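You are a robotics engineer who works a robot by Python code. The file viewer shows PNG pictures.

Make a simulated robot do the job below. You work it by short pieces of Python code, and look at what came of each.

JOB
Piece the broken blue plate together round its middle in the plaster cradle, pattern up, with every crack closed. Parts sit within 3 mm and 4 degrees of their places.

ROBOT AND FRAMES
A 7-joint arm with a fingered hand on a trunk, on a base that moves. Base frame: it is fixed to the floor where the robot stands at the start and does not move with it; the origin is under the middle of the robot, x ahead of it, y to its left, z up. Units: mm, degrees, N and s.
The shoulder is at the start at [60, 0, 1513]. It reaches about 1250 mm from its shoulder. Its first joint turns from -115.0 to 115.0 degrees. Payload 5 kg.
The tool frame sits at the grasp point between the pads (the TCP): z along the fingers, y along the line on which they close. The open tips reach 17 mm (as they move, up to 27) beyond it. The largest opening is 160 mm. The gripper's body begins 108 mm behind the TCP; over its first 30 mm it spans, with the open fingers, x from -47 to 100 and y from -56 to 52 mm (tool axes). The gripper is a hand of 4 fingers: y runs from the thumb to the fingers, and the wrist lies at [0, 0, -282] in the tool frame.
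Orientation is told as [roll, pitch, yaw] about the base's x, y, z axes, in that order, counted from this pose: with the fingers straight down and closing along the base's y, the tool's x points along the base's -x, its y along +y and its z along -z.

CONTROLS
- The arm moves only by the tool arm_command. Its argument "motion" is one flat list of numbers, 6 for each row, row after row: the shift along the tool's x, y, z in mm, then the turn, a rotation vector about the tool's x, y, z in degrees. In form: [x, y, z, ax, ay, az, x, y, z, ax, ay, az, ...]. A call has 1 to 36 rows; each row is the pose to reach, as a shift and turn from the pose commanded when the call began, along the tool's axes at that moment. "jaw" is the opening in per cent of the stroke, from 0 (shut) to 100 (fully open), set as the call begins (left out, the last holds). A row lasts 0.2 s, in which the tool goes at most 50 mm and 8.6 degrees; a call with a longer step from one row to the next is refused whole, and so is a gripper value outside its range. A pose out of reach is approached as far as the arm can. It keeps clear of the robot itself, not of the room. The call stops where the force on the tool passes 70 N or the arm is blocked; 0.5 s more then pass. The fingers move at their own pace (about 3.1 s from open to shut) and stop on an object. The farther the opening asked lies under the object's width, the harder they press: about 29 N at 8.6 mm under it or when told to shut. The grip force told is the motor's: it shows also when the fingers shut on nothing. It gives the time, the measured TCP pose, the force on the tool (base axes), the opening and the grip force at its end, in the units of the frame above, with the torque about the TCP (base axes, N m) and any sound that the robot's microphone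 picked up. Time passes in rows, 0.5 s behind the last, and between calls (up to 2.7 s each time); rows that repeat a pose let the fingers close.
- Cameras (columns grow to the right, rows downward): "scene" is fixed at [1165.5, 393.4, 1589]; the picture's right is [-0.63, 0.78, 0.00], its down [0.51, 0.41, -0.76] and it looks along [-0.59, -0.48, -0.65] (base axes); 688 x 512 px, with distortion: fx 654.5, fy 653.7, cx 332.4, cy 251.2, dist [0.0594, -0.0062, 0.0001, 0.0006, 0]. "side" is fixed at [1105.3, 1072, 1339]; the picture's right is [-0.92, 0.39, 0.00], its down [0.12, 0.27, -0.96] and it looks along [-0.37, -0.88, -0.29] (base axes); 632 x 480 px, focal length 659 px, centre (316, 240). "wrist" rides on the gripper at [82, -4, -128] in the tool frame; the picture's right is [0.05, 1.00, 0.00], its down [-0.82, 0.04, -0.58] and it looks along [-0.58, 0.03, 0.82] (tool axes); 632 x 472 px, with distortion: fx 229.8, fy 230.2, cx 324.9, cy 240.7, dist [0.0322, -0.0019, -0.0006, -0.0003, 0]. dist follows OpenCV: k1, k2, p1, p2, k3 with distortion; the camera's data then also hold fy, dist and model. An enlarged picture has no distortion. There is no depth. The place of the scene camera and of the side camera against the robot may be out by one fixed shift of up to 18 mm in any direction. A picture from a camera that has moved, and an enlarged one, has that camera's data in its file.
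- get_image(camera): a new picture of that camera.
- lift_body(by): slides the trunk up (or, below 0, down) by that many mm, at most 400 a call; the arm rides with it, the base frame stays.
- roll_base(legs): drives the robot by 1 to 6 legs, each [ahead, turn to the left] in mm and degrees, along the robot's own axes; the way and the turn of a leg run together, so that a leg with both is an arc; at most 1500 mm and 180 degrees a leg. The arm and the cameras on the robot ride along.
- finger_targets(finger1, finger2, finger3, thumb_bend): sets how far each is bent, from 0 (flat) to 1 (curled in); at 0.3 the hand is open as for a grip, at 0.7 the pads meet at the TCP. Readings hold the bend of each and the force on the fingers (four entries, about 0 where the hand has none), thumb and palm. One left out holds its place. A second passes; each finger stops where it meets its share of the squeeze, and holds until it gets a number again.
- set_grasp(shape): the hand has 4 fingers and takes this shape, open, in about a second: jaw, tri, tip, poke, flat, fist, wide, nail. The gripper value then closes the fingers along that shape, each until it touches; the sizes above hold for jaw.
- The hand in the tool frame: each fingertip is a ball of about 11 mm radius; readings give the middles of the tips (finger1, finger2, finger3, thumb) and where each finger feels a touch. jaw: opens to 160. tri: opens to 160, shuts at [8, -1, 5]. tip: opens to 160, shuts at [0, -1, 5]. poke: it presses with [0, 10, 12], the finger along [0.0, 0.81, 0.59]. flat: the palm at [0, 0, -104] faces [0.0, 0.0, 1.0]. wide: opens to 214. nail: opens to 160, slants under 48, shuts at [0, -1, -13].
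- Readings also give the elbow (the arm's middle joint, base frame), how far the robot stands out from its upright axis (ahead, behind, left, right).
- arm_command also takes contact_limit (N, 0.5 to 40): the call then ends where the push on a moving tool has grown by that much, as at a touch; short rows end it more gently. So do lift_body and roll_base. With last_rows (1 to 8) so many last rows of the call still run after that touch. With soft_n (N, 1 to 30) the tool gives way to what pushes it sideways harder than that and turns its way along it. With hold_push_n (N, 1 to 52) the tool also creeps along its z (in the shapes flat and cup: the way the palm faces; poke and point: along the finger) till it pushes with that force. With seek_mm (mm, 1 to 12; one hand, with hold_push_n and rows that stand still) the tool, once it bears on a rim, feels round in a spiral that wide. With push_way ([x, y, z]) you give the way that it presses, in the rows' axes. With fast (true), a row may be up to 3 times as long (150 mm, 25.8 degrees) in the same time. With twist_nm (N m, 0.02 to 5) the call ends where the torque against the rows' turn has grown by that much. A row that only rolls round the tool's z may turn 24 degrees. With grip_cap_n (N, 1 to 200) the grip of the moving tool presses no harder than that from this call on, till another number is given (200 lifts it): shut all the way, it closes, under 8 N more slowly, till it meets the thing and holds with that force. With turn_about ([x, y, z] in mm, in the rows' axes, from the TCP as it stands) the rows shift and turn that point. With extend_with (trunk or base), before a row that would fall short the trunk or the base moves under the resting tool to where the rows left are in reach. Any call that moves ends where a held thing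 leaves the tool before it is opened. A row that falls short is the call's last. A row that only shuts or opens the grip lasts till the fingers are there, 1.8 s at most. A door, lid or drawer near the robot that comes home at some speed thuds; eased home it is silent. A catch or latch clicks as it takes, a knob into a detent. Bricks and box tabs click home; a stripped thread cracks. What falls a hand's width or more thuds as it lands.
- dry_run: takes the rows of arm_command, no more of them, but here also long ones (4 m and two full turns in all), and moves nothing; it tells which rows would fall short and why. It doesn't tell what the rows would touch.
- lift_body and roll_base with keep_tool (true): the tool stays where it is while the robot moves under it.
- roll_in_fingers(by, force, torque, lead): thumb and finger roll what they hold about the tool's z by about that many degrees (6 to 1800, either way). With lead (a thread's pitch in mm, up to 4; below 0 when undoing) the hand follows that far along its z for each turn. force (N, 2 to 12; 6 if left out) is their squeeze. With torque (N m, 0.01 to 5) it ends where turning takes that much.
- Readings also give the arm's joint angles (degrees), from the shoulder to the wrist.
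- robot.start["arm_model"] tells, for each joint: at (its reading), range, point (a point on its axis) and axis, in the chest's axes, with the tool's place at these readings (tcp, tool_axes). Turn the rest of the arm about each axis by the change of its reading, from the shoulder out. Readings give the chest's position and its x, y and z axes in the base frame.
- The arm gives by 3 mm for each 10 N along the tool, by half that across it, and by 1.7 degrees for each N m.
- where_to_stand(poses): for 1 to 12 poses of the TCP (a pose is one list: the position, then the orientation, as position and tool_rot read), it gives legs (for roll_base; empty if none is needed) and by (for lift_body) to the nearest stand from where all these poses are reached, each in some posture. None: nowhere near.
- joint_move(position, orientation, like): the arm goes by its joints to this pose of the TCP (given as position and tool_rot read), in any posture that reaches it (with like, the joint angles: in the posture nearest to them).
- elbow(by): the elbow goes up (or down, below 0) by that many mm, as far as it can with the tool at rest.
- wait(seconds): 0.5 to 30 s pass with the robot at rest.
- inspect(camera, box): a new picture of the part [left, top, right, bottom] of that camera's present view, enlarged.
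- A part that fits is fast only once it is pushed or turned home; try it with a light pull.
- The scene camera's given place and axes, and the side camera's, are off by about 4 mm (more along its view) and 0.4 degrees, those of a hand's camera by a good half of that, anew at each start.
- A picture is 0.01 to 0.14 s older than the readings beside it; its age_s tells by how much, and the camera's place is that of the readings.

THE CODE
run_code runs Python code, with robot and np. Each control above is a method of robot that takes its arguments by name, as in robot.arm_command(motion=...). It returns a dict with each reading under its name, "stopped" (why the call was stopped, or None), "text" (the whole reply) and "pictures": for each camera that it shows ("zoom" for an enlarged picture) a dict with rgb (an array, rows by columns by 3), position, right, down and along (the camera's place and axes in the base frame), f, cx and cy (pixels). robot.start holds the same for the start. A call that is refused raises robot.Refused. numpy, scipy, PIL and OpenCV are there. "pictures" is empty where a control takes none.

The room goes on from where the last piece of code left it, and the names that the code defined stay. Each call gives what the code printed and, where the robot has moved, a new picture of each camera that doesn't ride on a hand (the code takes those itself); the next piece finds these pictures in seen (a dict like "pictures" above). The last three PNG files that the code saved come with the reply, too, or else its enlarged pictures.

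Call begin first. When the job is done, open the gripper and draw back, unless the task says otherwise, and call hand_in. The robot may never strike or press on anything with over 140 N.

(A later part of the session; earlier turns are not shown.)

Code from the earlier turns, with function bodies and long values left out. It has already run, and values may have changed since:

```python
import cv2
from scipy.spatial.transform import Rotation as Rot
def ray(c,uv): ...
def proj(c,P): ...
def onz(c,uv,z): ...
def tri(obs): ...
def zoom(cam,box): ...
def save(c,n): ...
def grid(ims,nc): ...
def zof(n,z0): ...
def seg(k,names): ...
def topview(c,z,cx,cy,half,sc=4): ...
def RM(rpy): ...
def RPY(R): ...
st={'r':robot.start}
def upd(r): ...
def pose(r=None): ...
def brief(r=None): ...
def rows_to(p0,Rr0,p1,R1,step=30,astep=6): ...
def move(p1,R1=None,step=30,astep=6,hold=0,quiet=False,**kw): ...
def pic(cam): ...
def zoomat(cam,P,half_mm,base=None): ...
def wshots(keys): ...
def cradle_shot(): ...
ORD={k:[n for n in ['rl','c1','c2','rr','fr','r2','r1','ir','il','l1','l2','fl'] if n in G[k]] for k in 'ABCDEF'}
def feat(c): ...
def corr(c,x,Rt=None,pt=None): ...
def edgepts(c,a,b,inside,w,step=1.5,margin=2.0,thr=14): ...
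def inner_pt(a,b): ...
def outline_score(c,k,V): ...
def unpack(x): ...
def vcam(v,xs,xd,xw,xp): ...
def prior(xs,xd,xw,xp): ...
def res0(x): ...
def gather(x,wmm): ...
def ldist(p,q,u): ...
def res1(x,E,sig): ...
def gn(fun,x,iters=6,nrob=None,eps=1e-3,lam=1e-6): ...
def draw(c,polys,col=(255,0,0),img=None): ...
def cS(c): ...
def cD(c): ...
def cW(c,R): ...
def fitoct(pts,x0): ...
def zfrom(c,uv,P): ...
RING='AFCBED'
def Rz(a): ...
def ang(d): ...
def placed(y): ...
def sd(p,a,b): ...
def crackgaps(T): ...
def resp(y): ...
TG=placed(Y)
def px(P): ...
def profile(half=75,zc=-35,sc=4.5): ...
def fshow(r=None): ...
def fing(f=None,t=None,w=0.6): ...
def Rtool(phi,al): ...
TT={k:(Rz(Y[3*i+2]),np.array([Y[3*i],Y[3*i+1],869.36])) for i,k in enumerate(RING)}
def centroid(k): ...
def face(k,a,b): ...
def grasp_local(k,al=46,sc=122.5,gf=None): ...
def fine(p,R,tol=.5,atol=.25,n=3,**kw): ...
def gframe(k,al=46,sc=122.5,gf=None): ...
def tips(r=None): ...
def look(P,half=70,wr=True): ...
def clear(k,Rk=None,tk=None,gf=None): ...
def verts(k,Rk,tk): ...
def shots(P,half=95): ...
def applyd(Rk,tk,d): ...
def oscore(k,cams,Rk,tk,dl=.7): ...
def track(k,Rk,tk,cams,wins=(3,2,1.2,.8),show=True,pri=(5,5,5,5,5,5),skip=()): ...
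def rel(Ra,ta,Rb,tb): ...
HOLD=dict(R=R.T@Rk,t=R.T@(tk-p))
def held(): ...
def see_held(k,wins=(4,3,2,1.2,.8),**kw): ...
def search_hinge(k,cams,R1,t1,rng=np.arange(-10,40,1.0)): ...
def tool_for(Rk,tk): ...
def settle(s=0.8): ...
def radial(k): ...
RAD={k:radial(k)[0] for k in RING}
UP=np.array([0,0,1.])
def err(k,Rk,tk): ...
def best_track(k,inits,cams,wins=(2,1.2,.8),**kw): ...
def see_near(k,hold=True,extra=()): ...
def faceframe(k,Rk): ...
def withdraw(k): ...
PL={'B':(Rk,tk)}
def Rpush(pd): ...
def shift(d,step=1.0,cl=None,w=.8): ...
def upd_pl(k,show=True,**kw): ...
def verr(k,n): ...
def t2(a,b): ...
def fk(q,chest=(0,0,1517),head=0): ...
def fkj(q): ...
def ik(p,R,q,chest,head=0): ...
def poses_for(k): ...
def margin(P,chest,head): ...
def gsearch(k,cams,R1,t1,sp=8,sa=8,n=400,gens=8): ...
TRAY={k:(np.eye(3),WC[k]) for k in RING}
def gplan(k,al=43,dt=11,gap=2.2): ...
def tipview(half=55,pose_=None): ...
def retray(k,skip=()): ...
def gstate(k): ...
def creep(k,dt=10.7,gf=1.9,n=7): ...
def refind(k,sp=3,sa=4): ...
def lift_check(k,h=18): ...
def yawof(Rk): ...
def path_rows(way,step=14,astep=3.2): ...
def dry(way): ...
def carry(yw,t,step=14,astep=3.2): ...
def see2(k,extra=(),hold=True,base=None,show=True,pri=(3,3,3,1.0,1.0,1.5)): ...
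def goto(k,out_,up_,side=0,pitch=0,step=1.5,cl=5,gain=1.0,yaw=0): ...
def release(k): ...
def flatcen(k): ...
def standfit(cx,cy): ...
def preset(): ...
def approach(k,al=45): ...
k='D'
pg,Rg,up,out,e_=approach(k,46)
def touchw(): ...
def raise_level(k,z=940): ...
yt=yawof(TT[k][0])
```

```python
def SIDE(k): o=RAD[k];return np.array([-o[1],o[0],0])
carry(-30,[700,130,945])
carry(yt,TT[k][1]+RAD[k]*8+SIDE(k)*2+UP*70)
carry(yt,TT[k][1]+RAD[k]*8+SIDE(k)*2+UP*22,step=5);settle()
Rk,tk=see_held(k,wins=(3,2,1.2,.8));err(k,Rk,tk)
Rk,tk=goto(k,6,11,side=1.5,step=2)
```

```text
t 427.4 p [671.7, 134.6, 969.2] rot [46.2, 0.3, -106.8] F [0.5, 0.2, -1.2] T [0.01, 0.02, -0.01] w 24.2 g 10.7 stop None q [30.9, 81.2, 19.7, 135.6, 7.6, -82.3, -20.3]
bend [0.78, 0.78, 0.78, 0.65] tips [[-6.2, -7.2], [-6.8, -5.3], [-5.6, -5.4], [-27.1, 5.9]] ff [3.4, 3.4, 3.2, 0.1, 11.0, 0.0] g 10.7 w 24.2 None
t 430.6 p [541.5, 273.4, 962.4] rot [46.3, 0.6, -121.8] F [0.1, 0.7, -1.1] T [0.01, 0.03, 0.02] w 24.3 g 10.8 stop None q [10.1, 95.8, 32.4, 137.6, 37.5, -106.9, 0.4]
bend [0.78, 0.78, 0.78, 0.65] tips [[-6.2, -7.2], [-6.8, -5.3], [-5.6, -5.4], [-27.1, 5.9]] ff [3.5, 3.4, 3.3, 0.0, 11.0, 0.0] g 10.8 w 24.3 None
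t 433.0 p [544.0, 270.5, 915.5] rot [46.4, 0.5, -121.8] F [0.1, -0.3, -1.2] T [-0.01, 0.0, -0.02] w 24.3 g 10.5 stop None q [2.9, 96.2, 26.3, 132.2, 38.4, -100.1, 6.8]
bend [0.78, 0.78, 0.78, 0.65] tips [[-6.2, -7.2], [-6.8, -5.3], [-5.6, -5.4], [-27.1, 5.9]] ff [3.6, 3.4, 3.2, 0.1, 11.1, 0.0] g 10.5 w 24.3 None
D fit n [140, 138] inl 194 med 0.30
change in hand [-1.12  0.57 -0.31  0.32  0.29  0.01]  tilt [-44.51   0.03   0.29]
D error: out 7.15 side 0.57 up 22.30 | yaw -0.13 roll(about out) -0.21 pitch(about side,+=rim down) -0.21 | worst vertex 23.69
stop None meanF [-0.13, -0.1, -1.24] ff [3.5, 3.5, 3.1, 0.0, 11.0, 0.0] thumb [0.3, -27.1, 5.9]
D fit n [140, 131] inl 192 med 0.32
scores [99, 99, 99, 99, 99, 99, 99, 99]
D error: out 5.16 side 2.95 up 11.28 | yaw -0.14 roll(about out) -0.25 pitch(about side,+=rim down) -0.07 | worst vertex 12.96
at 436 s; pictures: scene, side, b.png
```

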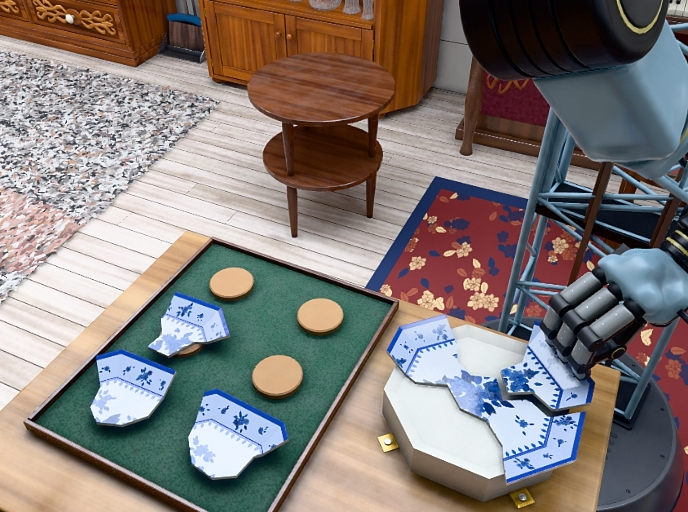

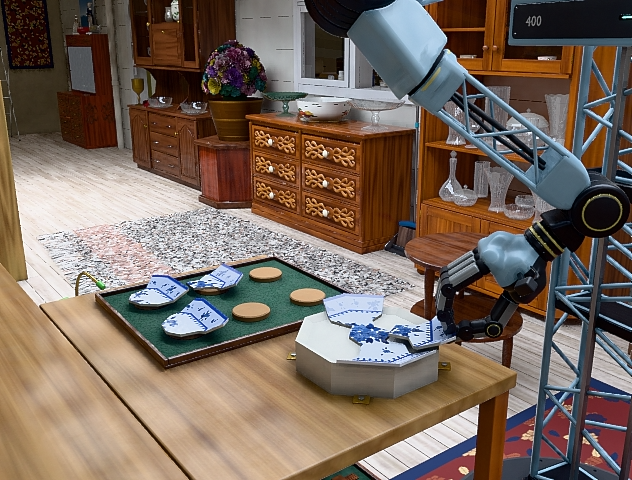

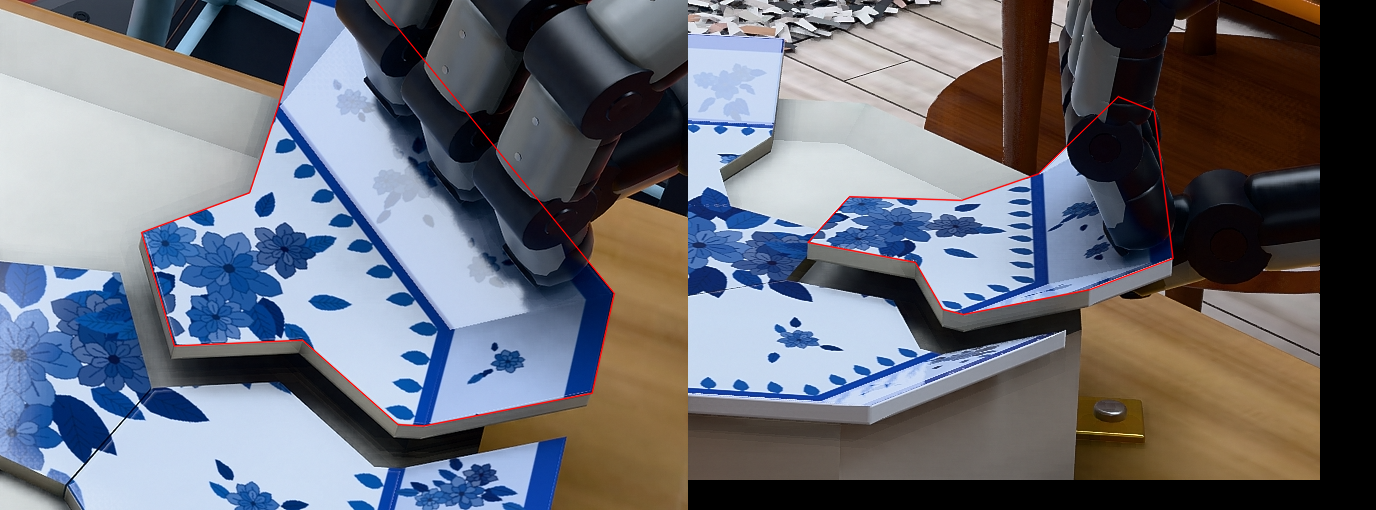

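```python
def gaps(k=None,P=None):
    Ps=dict(PL)
    if k: Ps[k]=P
    T={q:({n:v for n,v in zip(ORD[q],verts(q,*Ps[q]))} if q in Ps else TG[q]) for q in RING};g=crackgaps(T)
    for n,v in g.items():
        if all(c in Ps or c=='M' for c in n) and (k is None or k in n): print('   gap',n,np.round(v,1))
for o,u,s in((3.5,5.5,1.5),(2,3,.8)):
    Rk,tk=goto(k,o,u,side=s,step=1.2);gaps(k,(Rk,tk))
```

```text
stop None meanF [-0.04, -0.01, -0.98] ff [3.6, 3.5, 3.1, 0.0, 11.0, 0.0] thumb [0.3, -27.1, 5.9]
D fit n [140, 137] inl 218 med 0.35
scores [110, 110, 110, 110, 110, 110, 110, 110]
D error: out 3.79 side 1.02 up 4.77 | yaw -0.14 roll(about out) -0.29 pitch(about side,+=rim down) -0.01 | worst vertex 6.34
   gap DA [2.2 2.  4.2 4.2 2.4 2.4]
   gap DM [4.  4.2]
stop None meanF [-0.11, -0.04, -0.95] ff [3.5, 3.4, 3.3, 0.1, 11.1, 0.1] thumb [0.3, -27.1, 5.9]
D fit n [140, 137] inl 212 med 0.23
scores [112, 112, 112, 112, 112, 112, 111, 111]
D error: out 2.59 side 0.90 up 3.39 | yaw -0.14 roll(about out) -0.29 pitch(about side,+=rim down) -0.11 | worst vertex 4.56
   gap DA [1.8 1.7 3.1 3.  2.  1.9]
   gap DM [2.8 3. ]
at 441 s; pictures: scene, side, b.png
```

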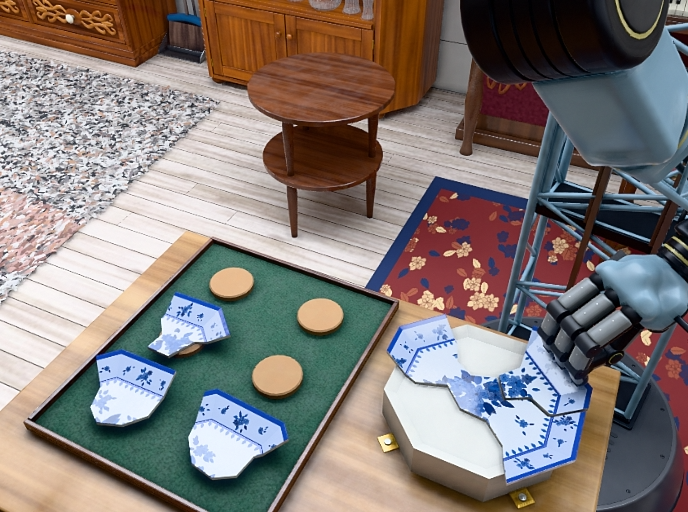

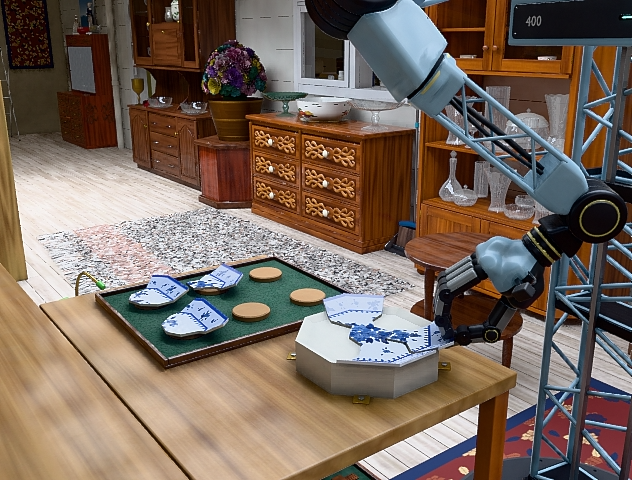

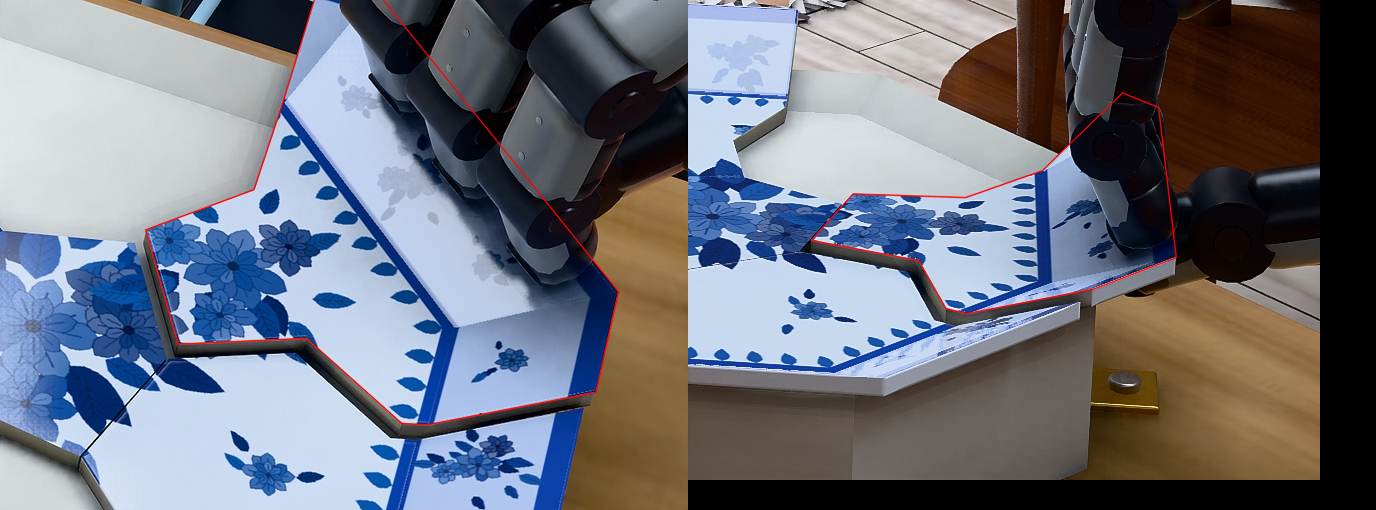

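```python
for o,u,s in((1.0,1.7,.3),(.2,.8,0)):
    Rk,tk=goto(k,o,u,side=s,step=.8);gaps(k,(Rk,tk))
```

```text
stop None meanF [-0.18, 0.04, -1.25] ff [3.5, 3.4, 3.2, 0.1, 11.1, 0.0] thumb [0.3, -27.1, 5.9]
D fit n [140, 133] inl 219 med 0.22
scores [116, 116, 116, 116, 116, 116, 115, 115]
D error: out 0.58 side 0.26 up 1.17 | yaw -0.14 roll(about out) -0.32 pitch(about side,+=rim down) -0.08 | worst vertex 1.64
   gap DA [0.9 0.7 1.  0.9 0.8 0.7]
   gap DM [1.  1.2]
stop None meanF [0.14, -0.07, -0.96] ff [3.5, 3.4, 3.3, 0.0, 11.1, 0.0] thumb [0.3, -27.1, 5.9]
D fit n [140, 133] inl 220 med 0.22
scores [119, 119, 118, 118, 115, 114, 114, 114]
D error: out 0.61 side 0.02 up 0.75 | yaw 0.28 roll(about out) 0.04 pitch(about side,+=rim down) -0.18 | worst vertex 1.19
   gap DA [0.3 0.4 1.  1.1 0.6 0.8]
   gap DM [1.  1.5]
at 444 s; pictures: scene, side, b.png
```

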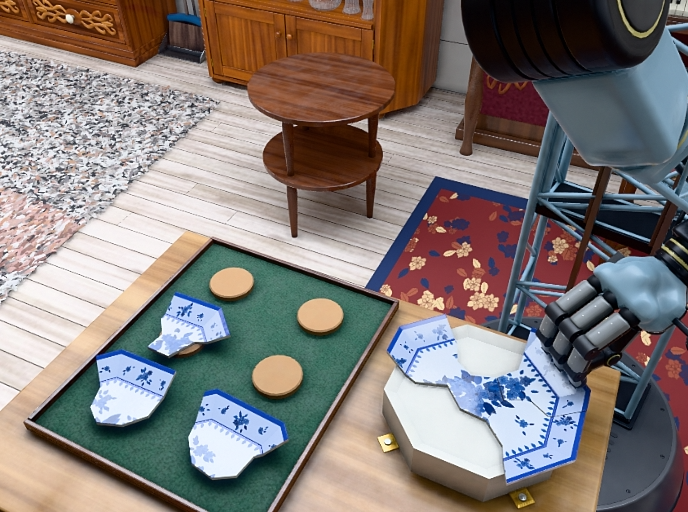

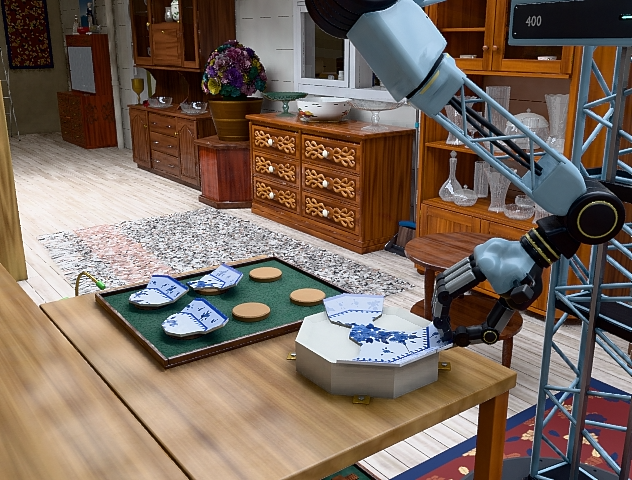

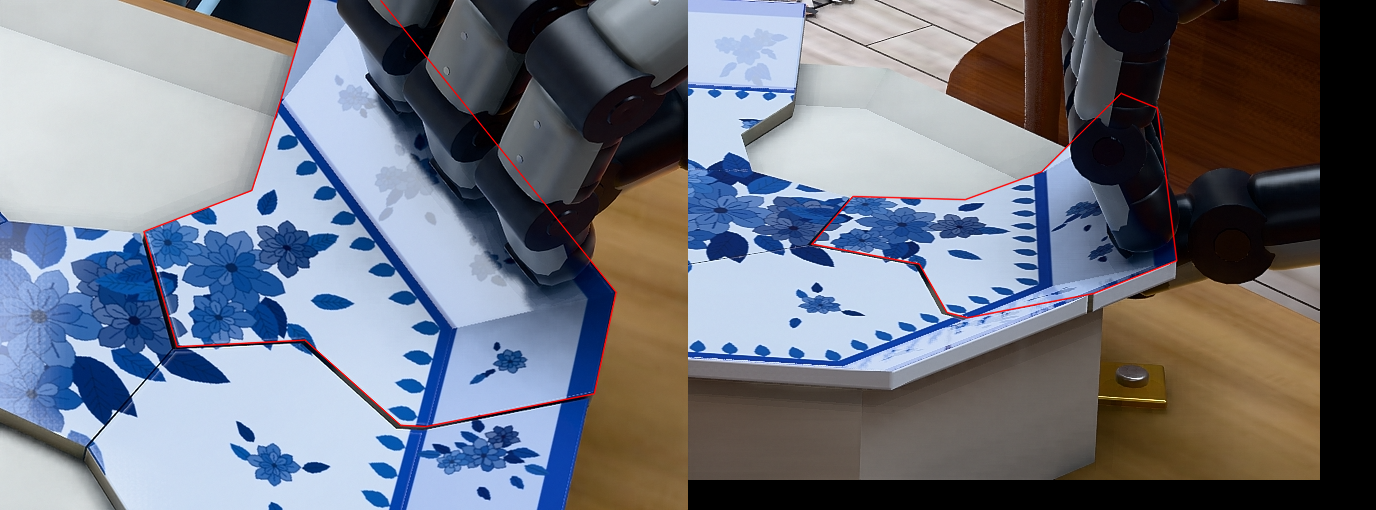

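```python
shift(-RAD[k]*.7-UP*.1,step=.5,cl=5);Rk,tk=see2(k,show=False);gaps(k,(Rk,tk))
release(k)
Rk,tk=see2(k,hold=False,base=PL[k]);upd_pl('A',show=False);gaps()
```

```text
shift [ 0.5 -0.4 -0.1] stop None F [0.04, 0.3, -1.22] ff [3.4, 3.4, 3.3, 0.0, 11.2, 0.0] p [549.2, 266.6, 893.2]
scores [111, 111, 111, 111, 111, 111, 110]
D error: out -0.29 side 0.09 up 1.27 | yaw 0.43 roll(about out) 0.16 pitch(about side,+=rim down) -0.02 | worst vertex 1.76
   gap DA [0.  0.2 0.2 0.4 0.5 0.7]
   gap DM [0.1 0.6]
bend [0.77, 0.77, 0.77, 0.61] tips [[-4.0, -3.4], [-3.7, -5.1], [-3.6, -4.2], [-30.9, 3.6]] ff [0.1, 0.0, 0.0, 0.0, 0.0, 0.1] g 0.0 w 27.1 None
bend [0.77, 0.77, 0.77, 0.59] tips [[-4.0, -3.4], [-3.7, -5.1], [-3.6, -4.2], [-35.4, 4.0]] ff [0.0, 0.0, 0.0, 0.1, 0.1, 0.0] g 0.0 w 29.2 None
bend [0.77, 0.77, 0.77, 0.55] tips [[-4.0, -3.4], [-3.7, -5.1], [-3.6, -4.2], [-42.5, 4.0]] ff [0.1, 0.0, 0.0, 0.0, 0.0, 0.1] g 0.1 w 34.6 None
scores [115, 115, 115, 115, 114, 114, 114]
D error: out -0.19 side 0.07 up 0.30 | yaw 0.09 roll(about out) -0.18 pitch(about side,+=rim down) 0.09 | worst vertex 0.50
t 454.4 p [516.2, 284.8, 973.0] rot [46.1, 0.1, -121.3] F [-0.2, 0.5, -0.4] T [0.0, -0.03, -0.01] w 34.6 g 0.0 stop None q [-5.7, 88.9, 27.2, 139.7, 47.6, -98.2, 14.9]
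D fit n [186, 181] inl 303 med 0.27
scores [184, 184, 183, 183, 183, 183, 183]
D error: out -0.14 side 0.11 up 0.32 | yaw 0.16 roll(about out) 0.00 pitch(about side,+=rim down) 0.08 | worst vertex 0.48
A error: out -0.06 side -0.07 up -0.05 | yaw 0.07 roll(about out) -0.03 pitch(about side,+=rim down) 0.02 | worst vertex 0.17
   gap AM [0.5 0.3]
   gap BM [0.  0.2]
   gap DA [0.4 0.4 0.4 0.5 0.5 0.5]
   gap DM [0.2 0.7]
at 455 s; pictures: scene, side, b.png
```

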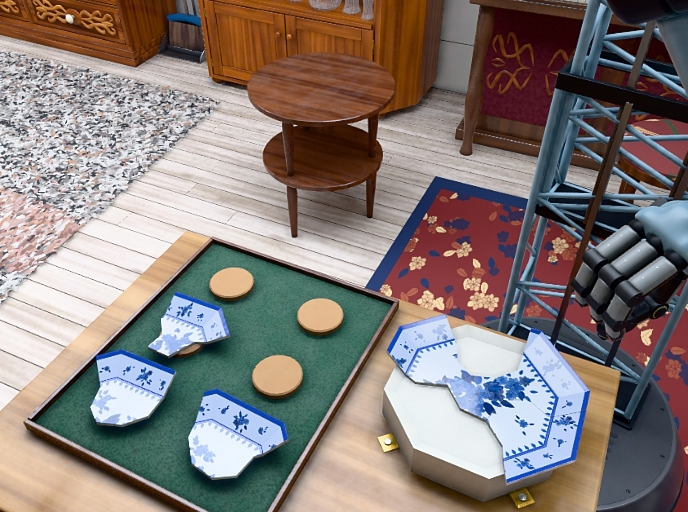

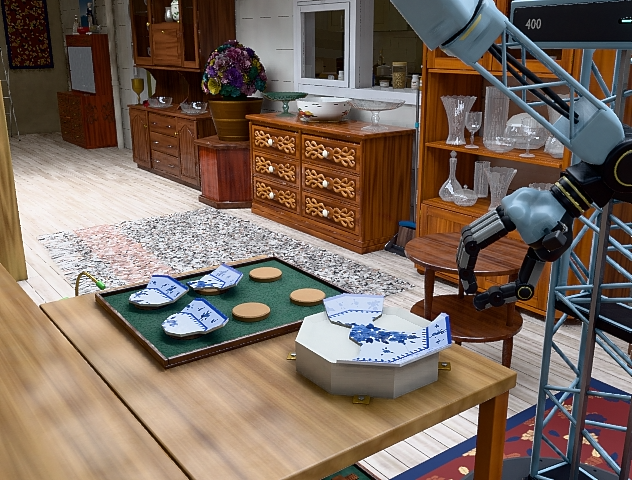

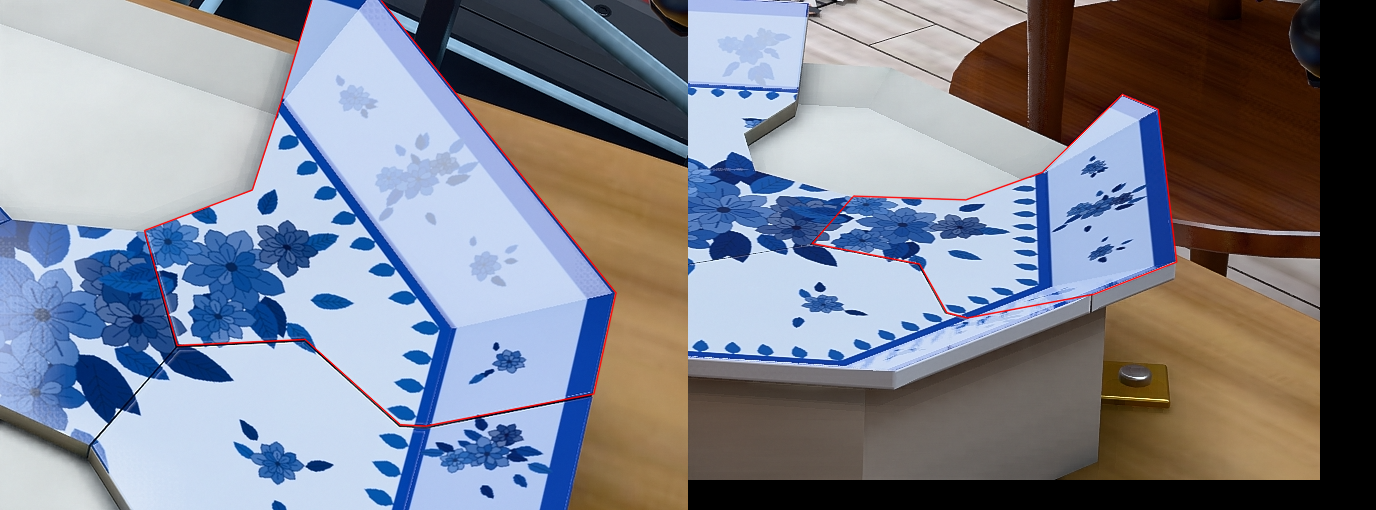

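```python
shift(UP*25+[25,-15,0],step=10,w=0)
move([800,-20,990],Rtool(188,46),step=22,astep=4)
k='F';preset()
def dry_tool(seq):
    p0,Rr=pose();rows=[list(Rr.T@(np.array(p)-p0))+list(Rot.from_matrix(Rr.T@R).as_rotvec(degrees=True)) for p,R in seq]
    print(robot.dry_run(motion=[float(v) for r_ in rows for v in r_])['text'])
def tp(phi,c,z,al=42):
    return np.array([c[0]+38*np.cos(np.radians(phi)),c[1]+38*np.sin(np.radians(phi)),z]),Rtool(phi,al)
cF=TT['F'][1]
for name,phis in(('clockwise',np.linspace(188,13.4,9)),('anticlockwise',np.linspace(188,373.4,9))):
    print(name);seq=[tp(f,np.array([850,-20])+(cF[:2]-[850,-20])*i/8,965) for i,f in enumerate(phis)]+[tp(13.4,cF,890),tp(13.4,cF+[40,9,0],915),tp(13.4,cF+[40,9,0],975)]
    dry_tool(seq)
```

```text
shift [ 25. -15.  25.] stop None F None ff [0.0, 0.1, 0.0, 0.1, 0.0, 0.0] p [541.4, 270.0, 997.8]
t 460.5 p [802.3, -21.5, 991.4] rot [44.3, -0.2, -82.3] F [0.4, 0.2, 1.1] T [-0.02, 0.02, -0.01] w 34.6 g 0.1 stop None q [21.4, 67.6, -11.7, 117.8, -36.6, -54.3, 8.0]
bend [0.7, 0.7, 0.7, 0.5] tips [[9.6, 7.3], [10.4, 7.0], [11.0, 6.4], [-53.2, 3.3]] ff [0.0, 0.0, 0.1, 0.0, 0.0, 0.0] g 0.0 w 55.3 None
bend [0.77, 0.77, 0.77, 0.5] tips [[-3.9, -5.4], [-4.7, -5.2], [-4.9, -3.8], [-53.2, 3.3]] ff [0.0, 0.0, 0.1, 0.0, 0.0, 0.0] g 0.0 w 43.4 None
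bend [0.77, 0.77, 0.77, 0.58] tips [[-3.9, -5.4], [-4.7, -5.2], [-4.9, -3.8], [-36.6, 4.6]] ff [0.1, 0.0, 0.0, 0.0, 0.0, 0.1] g 0.1 w 31.3 None
clockwise
every row is in reach
fingertips at the last pose, as now bent (base frame): [[809.0, 210.0, 975.0], [802.0, 239.0, 975.0], [794.0, 268.0, 975.0], [817.0, 243.0, 945.0]]
anticlockwise
every row is in reach
fingertips at the last pose, as now bent (base frame): [[809.0, 210.0, 975.0], [802.0, 239.0, 975.0], [794.0, 268.0, 975.0], [817.0, 243.0, 945.0]]
at 465 s; pictures: scene, side
```

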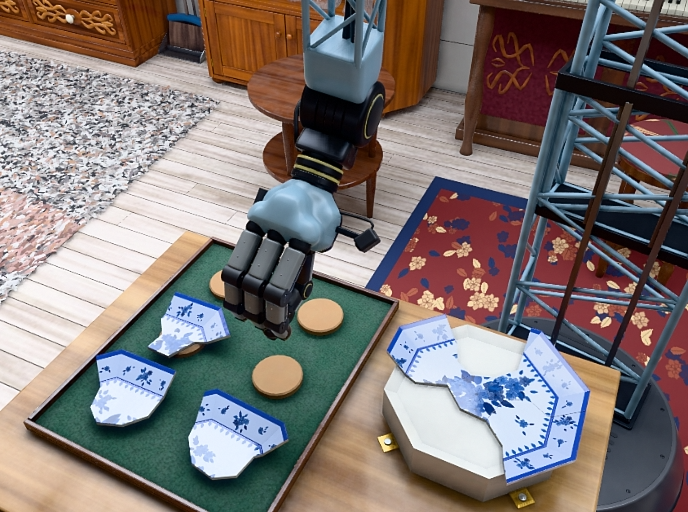

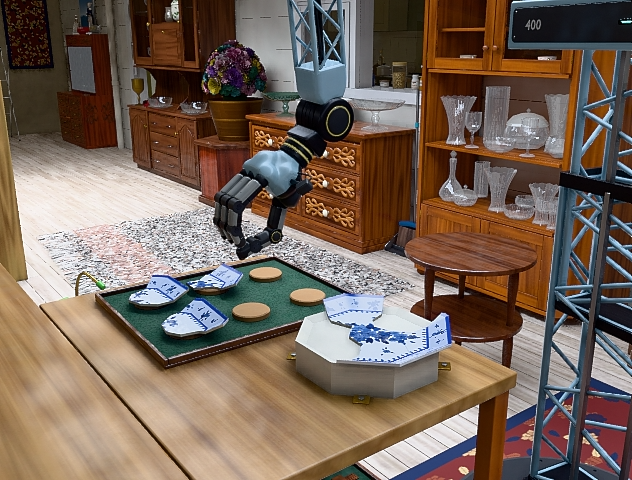

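```python
def approach(k,al=45):
    retray(k)
    pg,Rg,up,out,e=gplan(k,al,10.5,2.2)
    move(pg+out*28+UP*55,Rg,step=20,hold=1,quiet=True)
    move(pg+out*24+UP*8,Rg,step=8,hold=1,quiet=True);settle();clear(k,*TRAY[k])
    move(pg+out*17,Rg,step=3,contact_limit=6,quiet=True);settle();clear(k,*TRAY[k])
    creep(k,3.8,2.2);fing(None,.598);creep(k,10.0,2.3);touchw();retray(k);clear(k,*TRAY[k])
    return pg,Rg,up,out,e
pg,Rg,up,out,e_=approach(k,45);tipview()
```

```text
F fit n [193, 194] inl 366 med 0.16
moved on the stand [ 0.01  0.    0.01 -0.01 -0.07 -0.01]
gap fingers [10.95 10.1   9.44] thumb -4.7 in from rim [-15.66 -15.67 -14.34 -16.11] along [83.84 54.94 24.54 54.28] thumb z 857.6
gap fingers [2.27 1.42 0.76] thumb 4.0 in from rim [-5.37 -5.38 -4.05 -5.83] along [81.02 52.12 21.72 51.46] thumb z 845.2
shift [ 3.3  0.7 -1.1] stop None F [0.43, -0.15, -0.34] ff [0.0, 0.0, 0.1, 0.0, 0.0, 0.0] p [844.7, -21.3, 873.0]
gap fingers [2.31 1.46 0.81] thumb 4.0 in from rim [-2.2  -2.21 -0.88 -2.65] along [83.12 54.22 23.82 53.55] thumb z 843.8
shift [ 3.4 -0.2 -1.1] stop None F [-0.28, -0.13, 0.03] ff [0.1, 0.0, 0.0, 0.0, 0.0, 0.1] p [850.5, -21.9, 872.9]
gap fingers [4.78 3.93 3.28] thumb 1.5 in from rim [2.88 2.87 4.19 2.42] along [81.65 52.75 22.36 52.09] thumb z 843.7
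shift [ 0.6  0.  -1.9] stop None F [-0.08, 0.0, 0.12] ff [0.0, 0.0, 0.0, 0.0, 0.1, 0.2] p [850.2, -22.3, 871.3]
gap fingers [3.19 2.34 1.69] thumb 2.2 in from rim [3.28 3.28 4.6  2.6 ] along [81.3  52.4  22.01 51.34] thumb z 843.0
shift [ 1.   0.2 -0.7] stop None F [0.07, 0.05, 0.88] ff [0.1, 0.0, 0.1, 0.0, 0.5, 0.0] p [850.3, -20.7, 870.1]
gap fingers [2.33 1.46 0.77] thumb 3.4 in from rim [4.16 4.11 5.38 1.68] along [82.88 53.98 23.58 53.14] thumb z 842.4
shift [ 2.2 -0.2 -0.5] stop None F [1.21, 0.34, 2.55] ff [0.1, 0.0, 0.1, 0.1, 2.9, 0.0] p [852.2, -21.6, 870.5]
gap fingers [3.47 2.61 1.95] thumb 3.1 in from rim [5.49 5.48 6.8  3.63] along [81.69 52.79 22.4  52.33] thumb z 841.7
thumb touches [None, None, None, [-1.2, -40.2, 19.3]]
bend [0.77, 0.77, 0.77, 0.59] tips [[-3.9, -5.4], [-4.7, -5.2], [-4.9, -3.8], [-35.0, 3.5]] ff [0.1, 0.1, 0.0, 0.0, 0.5, 0.0] g 0.3 w 29.3 None
shift [ 3.3  0.4 -1.2] stop None F [-0.35, 0.06, 0.19] ff [0.1, 0.1, 0.0, 0.1, 0.0, 0.0] p [856.5, -20.8, 867.7]
gap fingers [2.94 2.09 1.43] thumb 1.5 in from rim [10.66 10.65 11.97  9.48] along [81.84 52.94 22.54 52.17] thumb z 840.5
F fit n [143, 148] inl 262 med 0.17
moved on the stand [-0.04  0.02  0.02 -0.05 -0.07 -0.05]
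gap fingers [2.95 2.11 1.46] thumb 1.4 in from rim [10.67 10.68 12.02  9.51] along [81.79 52.89 22.49 52.11] thumb z 840.5
at 484 s; pictures: scene, side, b.png, a.png
```

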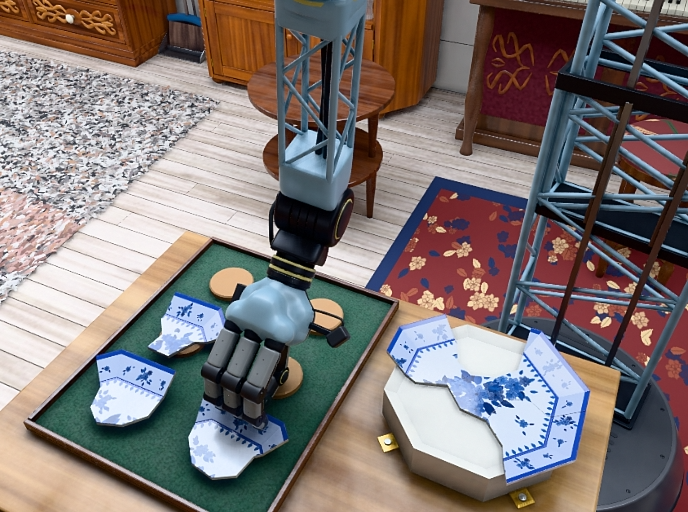

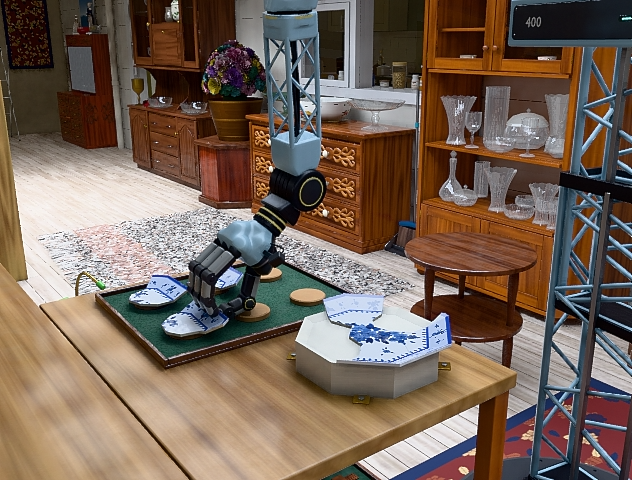

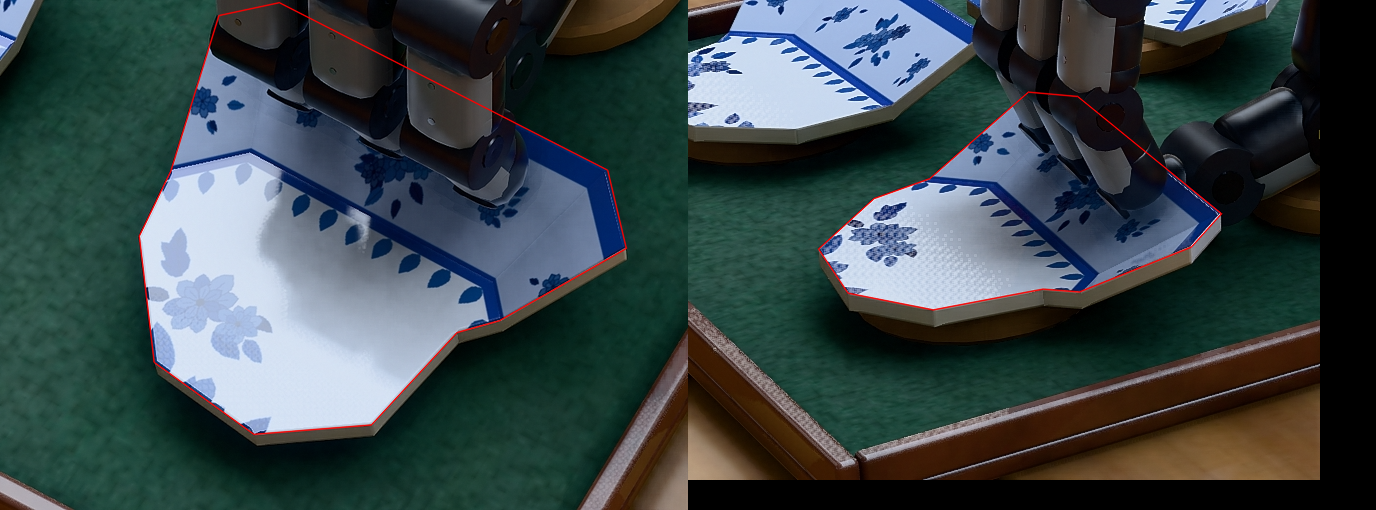

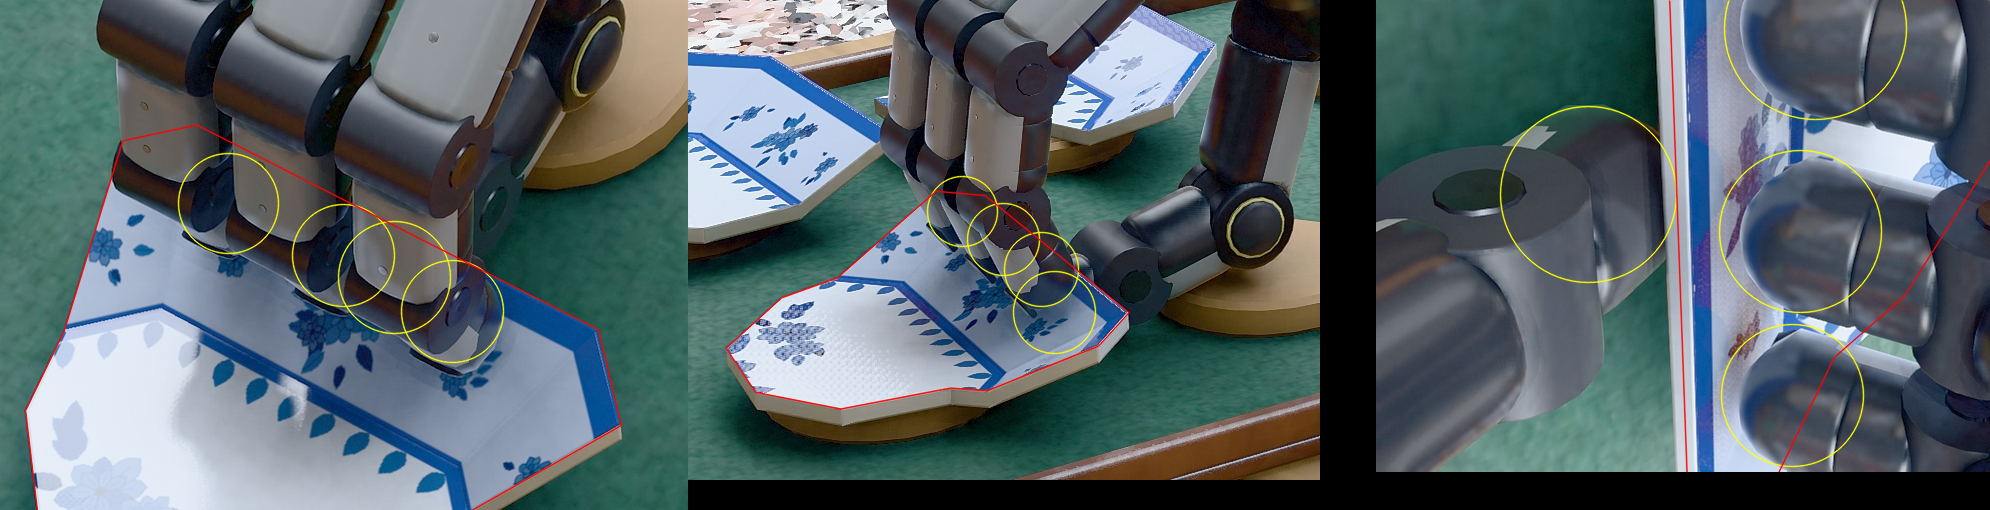

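```python
fing(None,.644,1.0);touchw();clear(k,*TRAY[k])
ff=st['r']['finger forces']
if ff[4]>9 and min(ff[:3])>1.5: Rk,tk=lift_check(k)
```

```text
bend [0.78, 0.78, 0.78, 0.62] tips [[-5.7, -5.2], [-6.3, -5.0], [-5.8, -5.9], [-28.9, 3.5]] ff [3.9, 4.2, 2.9, 0.0, 11.6, 0.0] g 11.2 w 23.4 None
touch [[28.7, -12.6, 0.7], [-0.5, -13.1, 0.9], [-31.7, -12.8, -0.7], [0.7, -17.3, 0.9]] [[843.9, 6.3, 858.2], [848.1, -22.6, 857.6], [851.9, -53.6, 858.9], [845.0, -21.8, 854.7]]
gap fingers [1.04 0.39 1.12] thumb -4.2 in from rim [10.47 10.55  9.93 11.59] along [82.78 52.28 21.77 52.8 ] thumb z 844.6
moved by the grip [ 1.48 -0.03  1.05 -0.66  1.18 -0.3 ]
shift [ 0.  0. 18.] stop None F [0.16, 0.05, -1.28] ff [3.6, 3.9, 2.9, 0.1, 11.6, 0.1] p [856.1, -21.6, 886.2]
bend [0.78, 0.78, 0.78, 0.62] tips [[-5.7, -5.2], [-6.3, -5.0], [-5.8, -5.9], [-28.9, 3.5]] ff [3.6, 3.9, 2.9, 0.1, 11.6, 0.1] g 10.7 w 23.2 None
[[29.9, -14.2, -2.0], [-0.3, -14.0, -2.6], [-32.0, -14.3, -2.3], [-0.5, -18.0, 0.4]]
scores [168, 168, 168, 168]
F fit n [145, 144] inl 231 med 0.15
change in hand [-1.43  0.22 -2.34 -0.5   2.52  0.31]
tilt 3.8 lowest underside 853.3
gap fingers [-0.26 -1.19 -0.79] thumb -2.8 in from rim [ 9.34  9.6   9.08 12.24] along [82.36 51.87 21.36 52.63] thumb z 863.3
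at 489 s; pictures: scene, side, b.png
```

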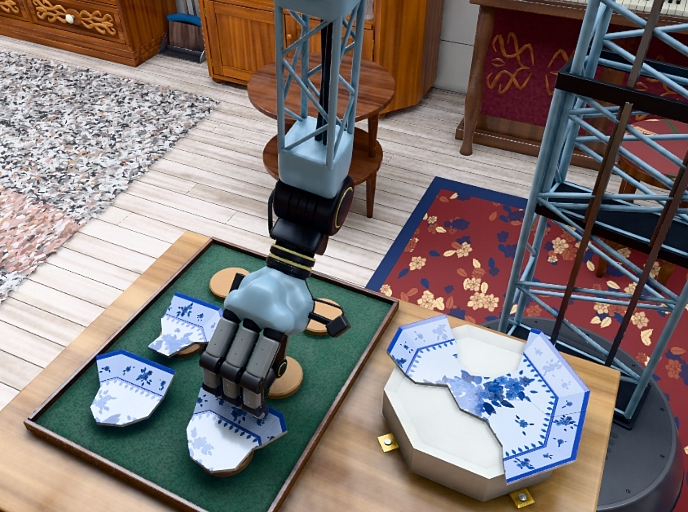

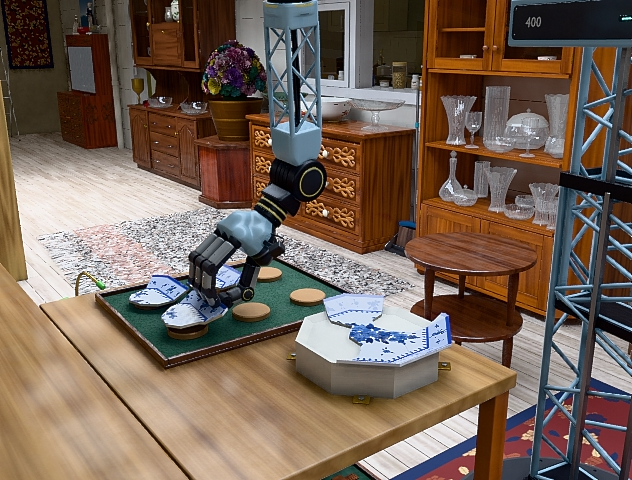

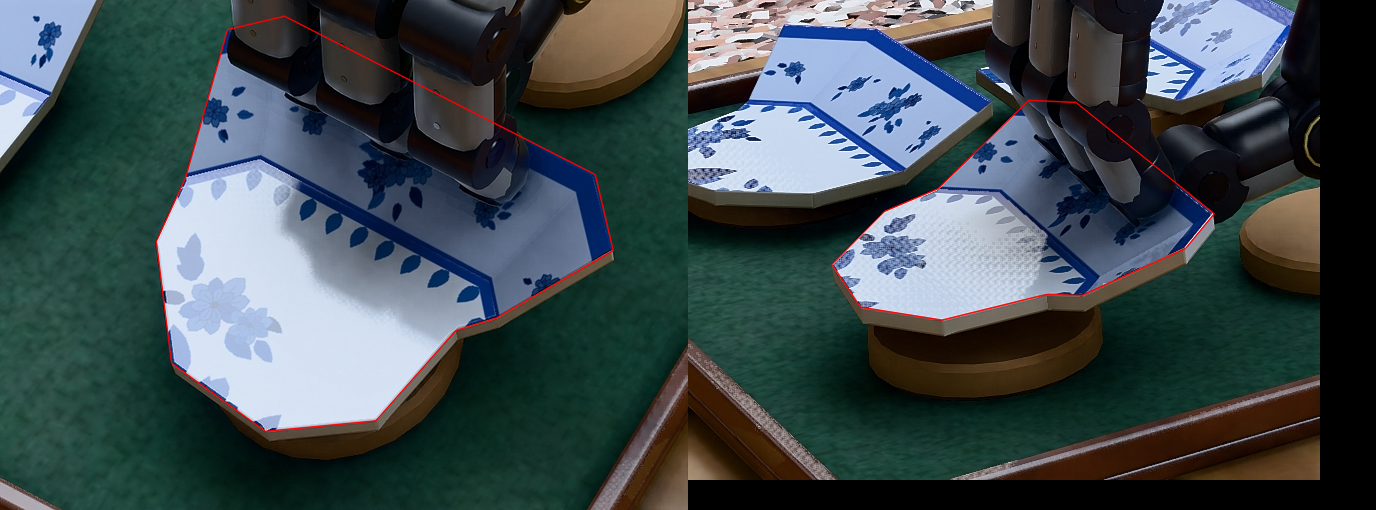

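```python
Rk,tk=raise_level(k,945);yt=yawof(TT[k][0]);print(yt)
dry([(-70,[830,70,945]),(-130,[790,160,945]),(yt,TT[k][1]+RAD[k]*10+UP*70),(yt,TT[k][1])])
carry(-70,[830,70,945]);settle();Rk,tk=see_held(k,wins=(3,2,1.2,.8))
```

```text
shift [ 0.  0. 30.] stop None F None ff [3.5, 3.8, 2.9, 0.0, 11.5, 0.0] p [856.4, -21.8, 915.9]
t 492.8 p [854.2, -21.2, 967.9] rot [48.7, 0.9, -81.2] F [0.5, 0.3, -2.0] T [0.01, 0.03, -0.02] w 23.2 g 10.9 stop None q [22.5, 72.5, -9.6, 109.3, -37.5, -55.3, 9.5]
F fit n [144, 134] inl 195 med 0.25
change in hand [ 1.33  0.08  0.01 -0.    0.26  0.17]  tilt [0.39 0.21 0.21]
gap fingers [-0.51 -1.99 -1.61] thumb -2.0 in from rim [ 7.32  8.4   7.79 11.15] along [82.19 52.11 21.6  52.88] thumb z 943.9
bend [0.78, 0.78, 0.78, 0.62] tips [[-5.4, -6.2], [-6.3, -5.0], [-5.8, -5.9], [-28.9, 3.5]] ff [3.6, 3.8, 3.1, 0.0, 11.5, 0.0] g 11.4 w 23.2 None
-175.04309679212318
every row is in reach
fingertips at the last pose, as now bent (base frame): [[763.0, 200.0, 891.0], [755.0, 229.0, 890.0], [749.0, 259.0, 890.0], [763.0, 231.0, 867.0]]
t 499.9 p [812.6, 93.4, 968.0] rot [49.3, 0.5, -151.7] F [-0.2, -0.4, -1.7] T [-0.02, 0.03, -0.03] w 23.1 g 11.4 stop None q [0.1, 72.4, 7.0, 108.4, 67.5, -55.6, -1.8]
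bend [0.78, 0.78, 0.78, 0.62] tips [[-7.3, -5.8], [-6.3, -5.0], [-5.8, -5.9], [-28.9, 3.5]] ff [3.6, 3.6, 3.4, 0.0, 11.5, 0.0] g 11.4 w 23.1 None
F fit n [142, 140] inl 234 med 0.28
change in hand [ 0.68 -0.34  0.06 -0.07 -0.21  0.24]  tilt [-69.78  -0.22  -0.43]
at 501 s; pictures: scene, side, b.png
```

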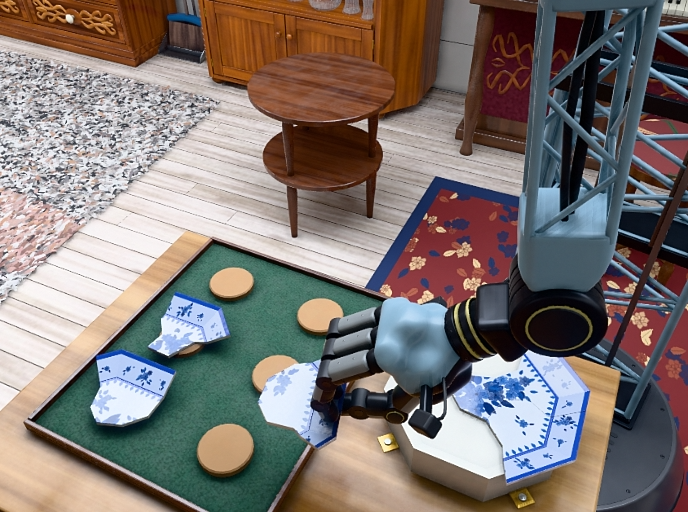

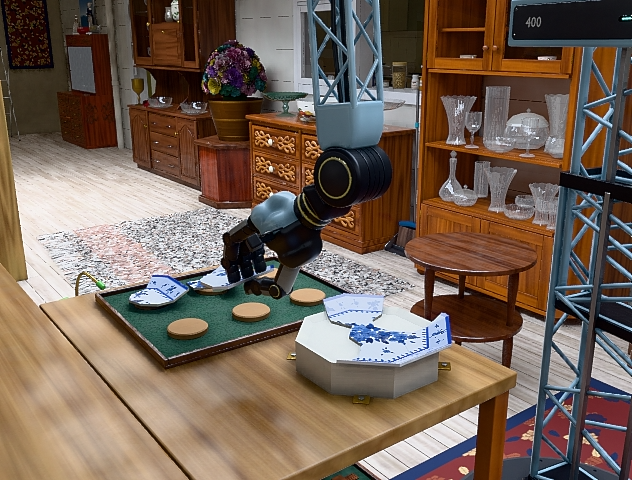

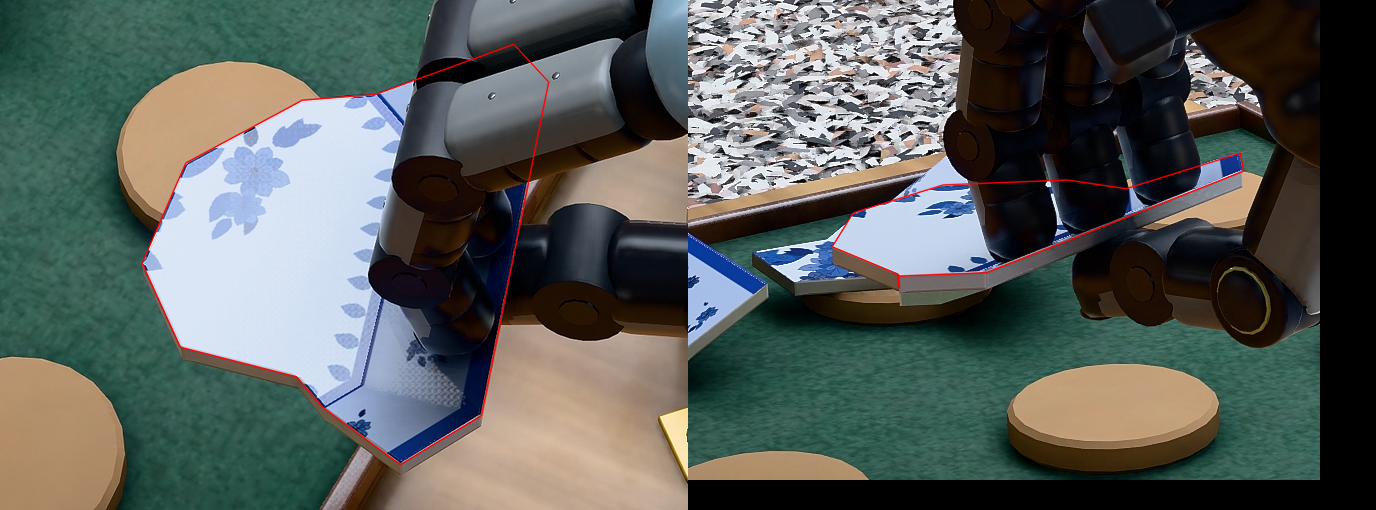

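```python
carry(-130,[790,160,945])
carry(yt,TT[k][1]+RAD[k]*8-SIDE(k)*2+UP*70)
carry(yt,TT[k][1]+RAD[k]*8-SIDE(k)*2+UP*22,step=5);settle()
H0=dict(HOLD);Rk,tk=see_held(k,wins=(3,2,1.2,.8),pri=(3,3,3,1,1,1.5));err(k,Rk,tk)
w=cW(pic('wrist'),pose()[1]);save(cv2.resize(draw(w,[verts(k,Rk,tk),verts('M',*TT['M']),verts('B',*PL['B'])]),None,fx=2,fy=2),'a.png')
```

```text
t 505.0 p [803.6, 186.0, 967.3] rot [48.6, 0.5, 148.0] F [0.4, 0.6, -0.9] T [0.02, -0.01, 0.01] w 23.1 g 11.3 stop None q [3.2, 82.5, 21.8, 73.2, 123.6, -80.0, -8.7]
bend [0.78, 0.78, 0.78, 0.62] tips [[-7.3, -5.8], [-6.3, -5.0], [-5.3, -7.3], [-28.9, 3.5]] ff [3.8, 3.4, 3.5, 0.0, 11.7, 0.1] g 11.3 w 23.1 None
t 508.5 p [754.0, 227.7, 961.5] rot [49.0, 0.3, 103.3] F [0.9, 0.1, -1.7] T [-0.03, 0.02, -0.01] w 23.1 g 11.6 stop None q [13.0, 86.9, 29.4, 66.0, 145.3, -86.6, 13.7]
bend [0.78, 0.78, 0.78, 0.62] tips [[-7.3, -5.8], [-6.0, -5.9], [-5.3, -7.3], [-28.9, 3.5]] ff [3.7, 3.5, 3.3, 0.0, 11.8, 0.0] g 11.6 w 23.1 None
t 510.9 p [757.9, 230.5, 916.0] rot [49.0, 0.9, 103.4] F [-1.0, 0.0, -1.2] T [-0.01, -0.03, -0.02] w 23.1 g 11.3 stop None q [11.6, 91.8, 28.9, 60.2, 144.2, -86.5, 12.9]
bend [0.78, 0.78, 0.78, 0.62] tips [[-7.3, -5.8], [-6.0, -5.9], [-5.3, -7.3], [-28.9, 3.5]] ff [3.7, 3.5, 3.4, 0.1, 11.8, 0.0] g 11.3 w 23.1 None
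F fit n [56, 152] inl 173 med 0.20
change in hand [ 1.49 -1.3  -1.15 -0.05 -0.52  0.45]  tilt [-174.42   -0.58   -0.23]
F error: out 10.92 side -3.50 up 23.12 | yaw 0.62 roll(about out) -0.40 pitch(about side,+=rim down) -0.48 | worst vertex 26.66
at 512 s; pictures: scene, side, b.png, a.png
```

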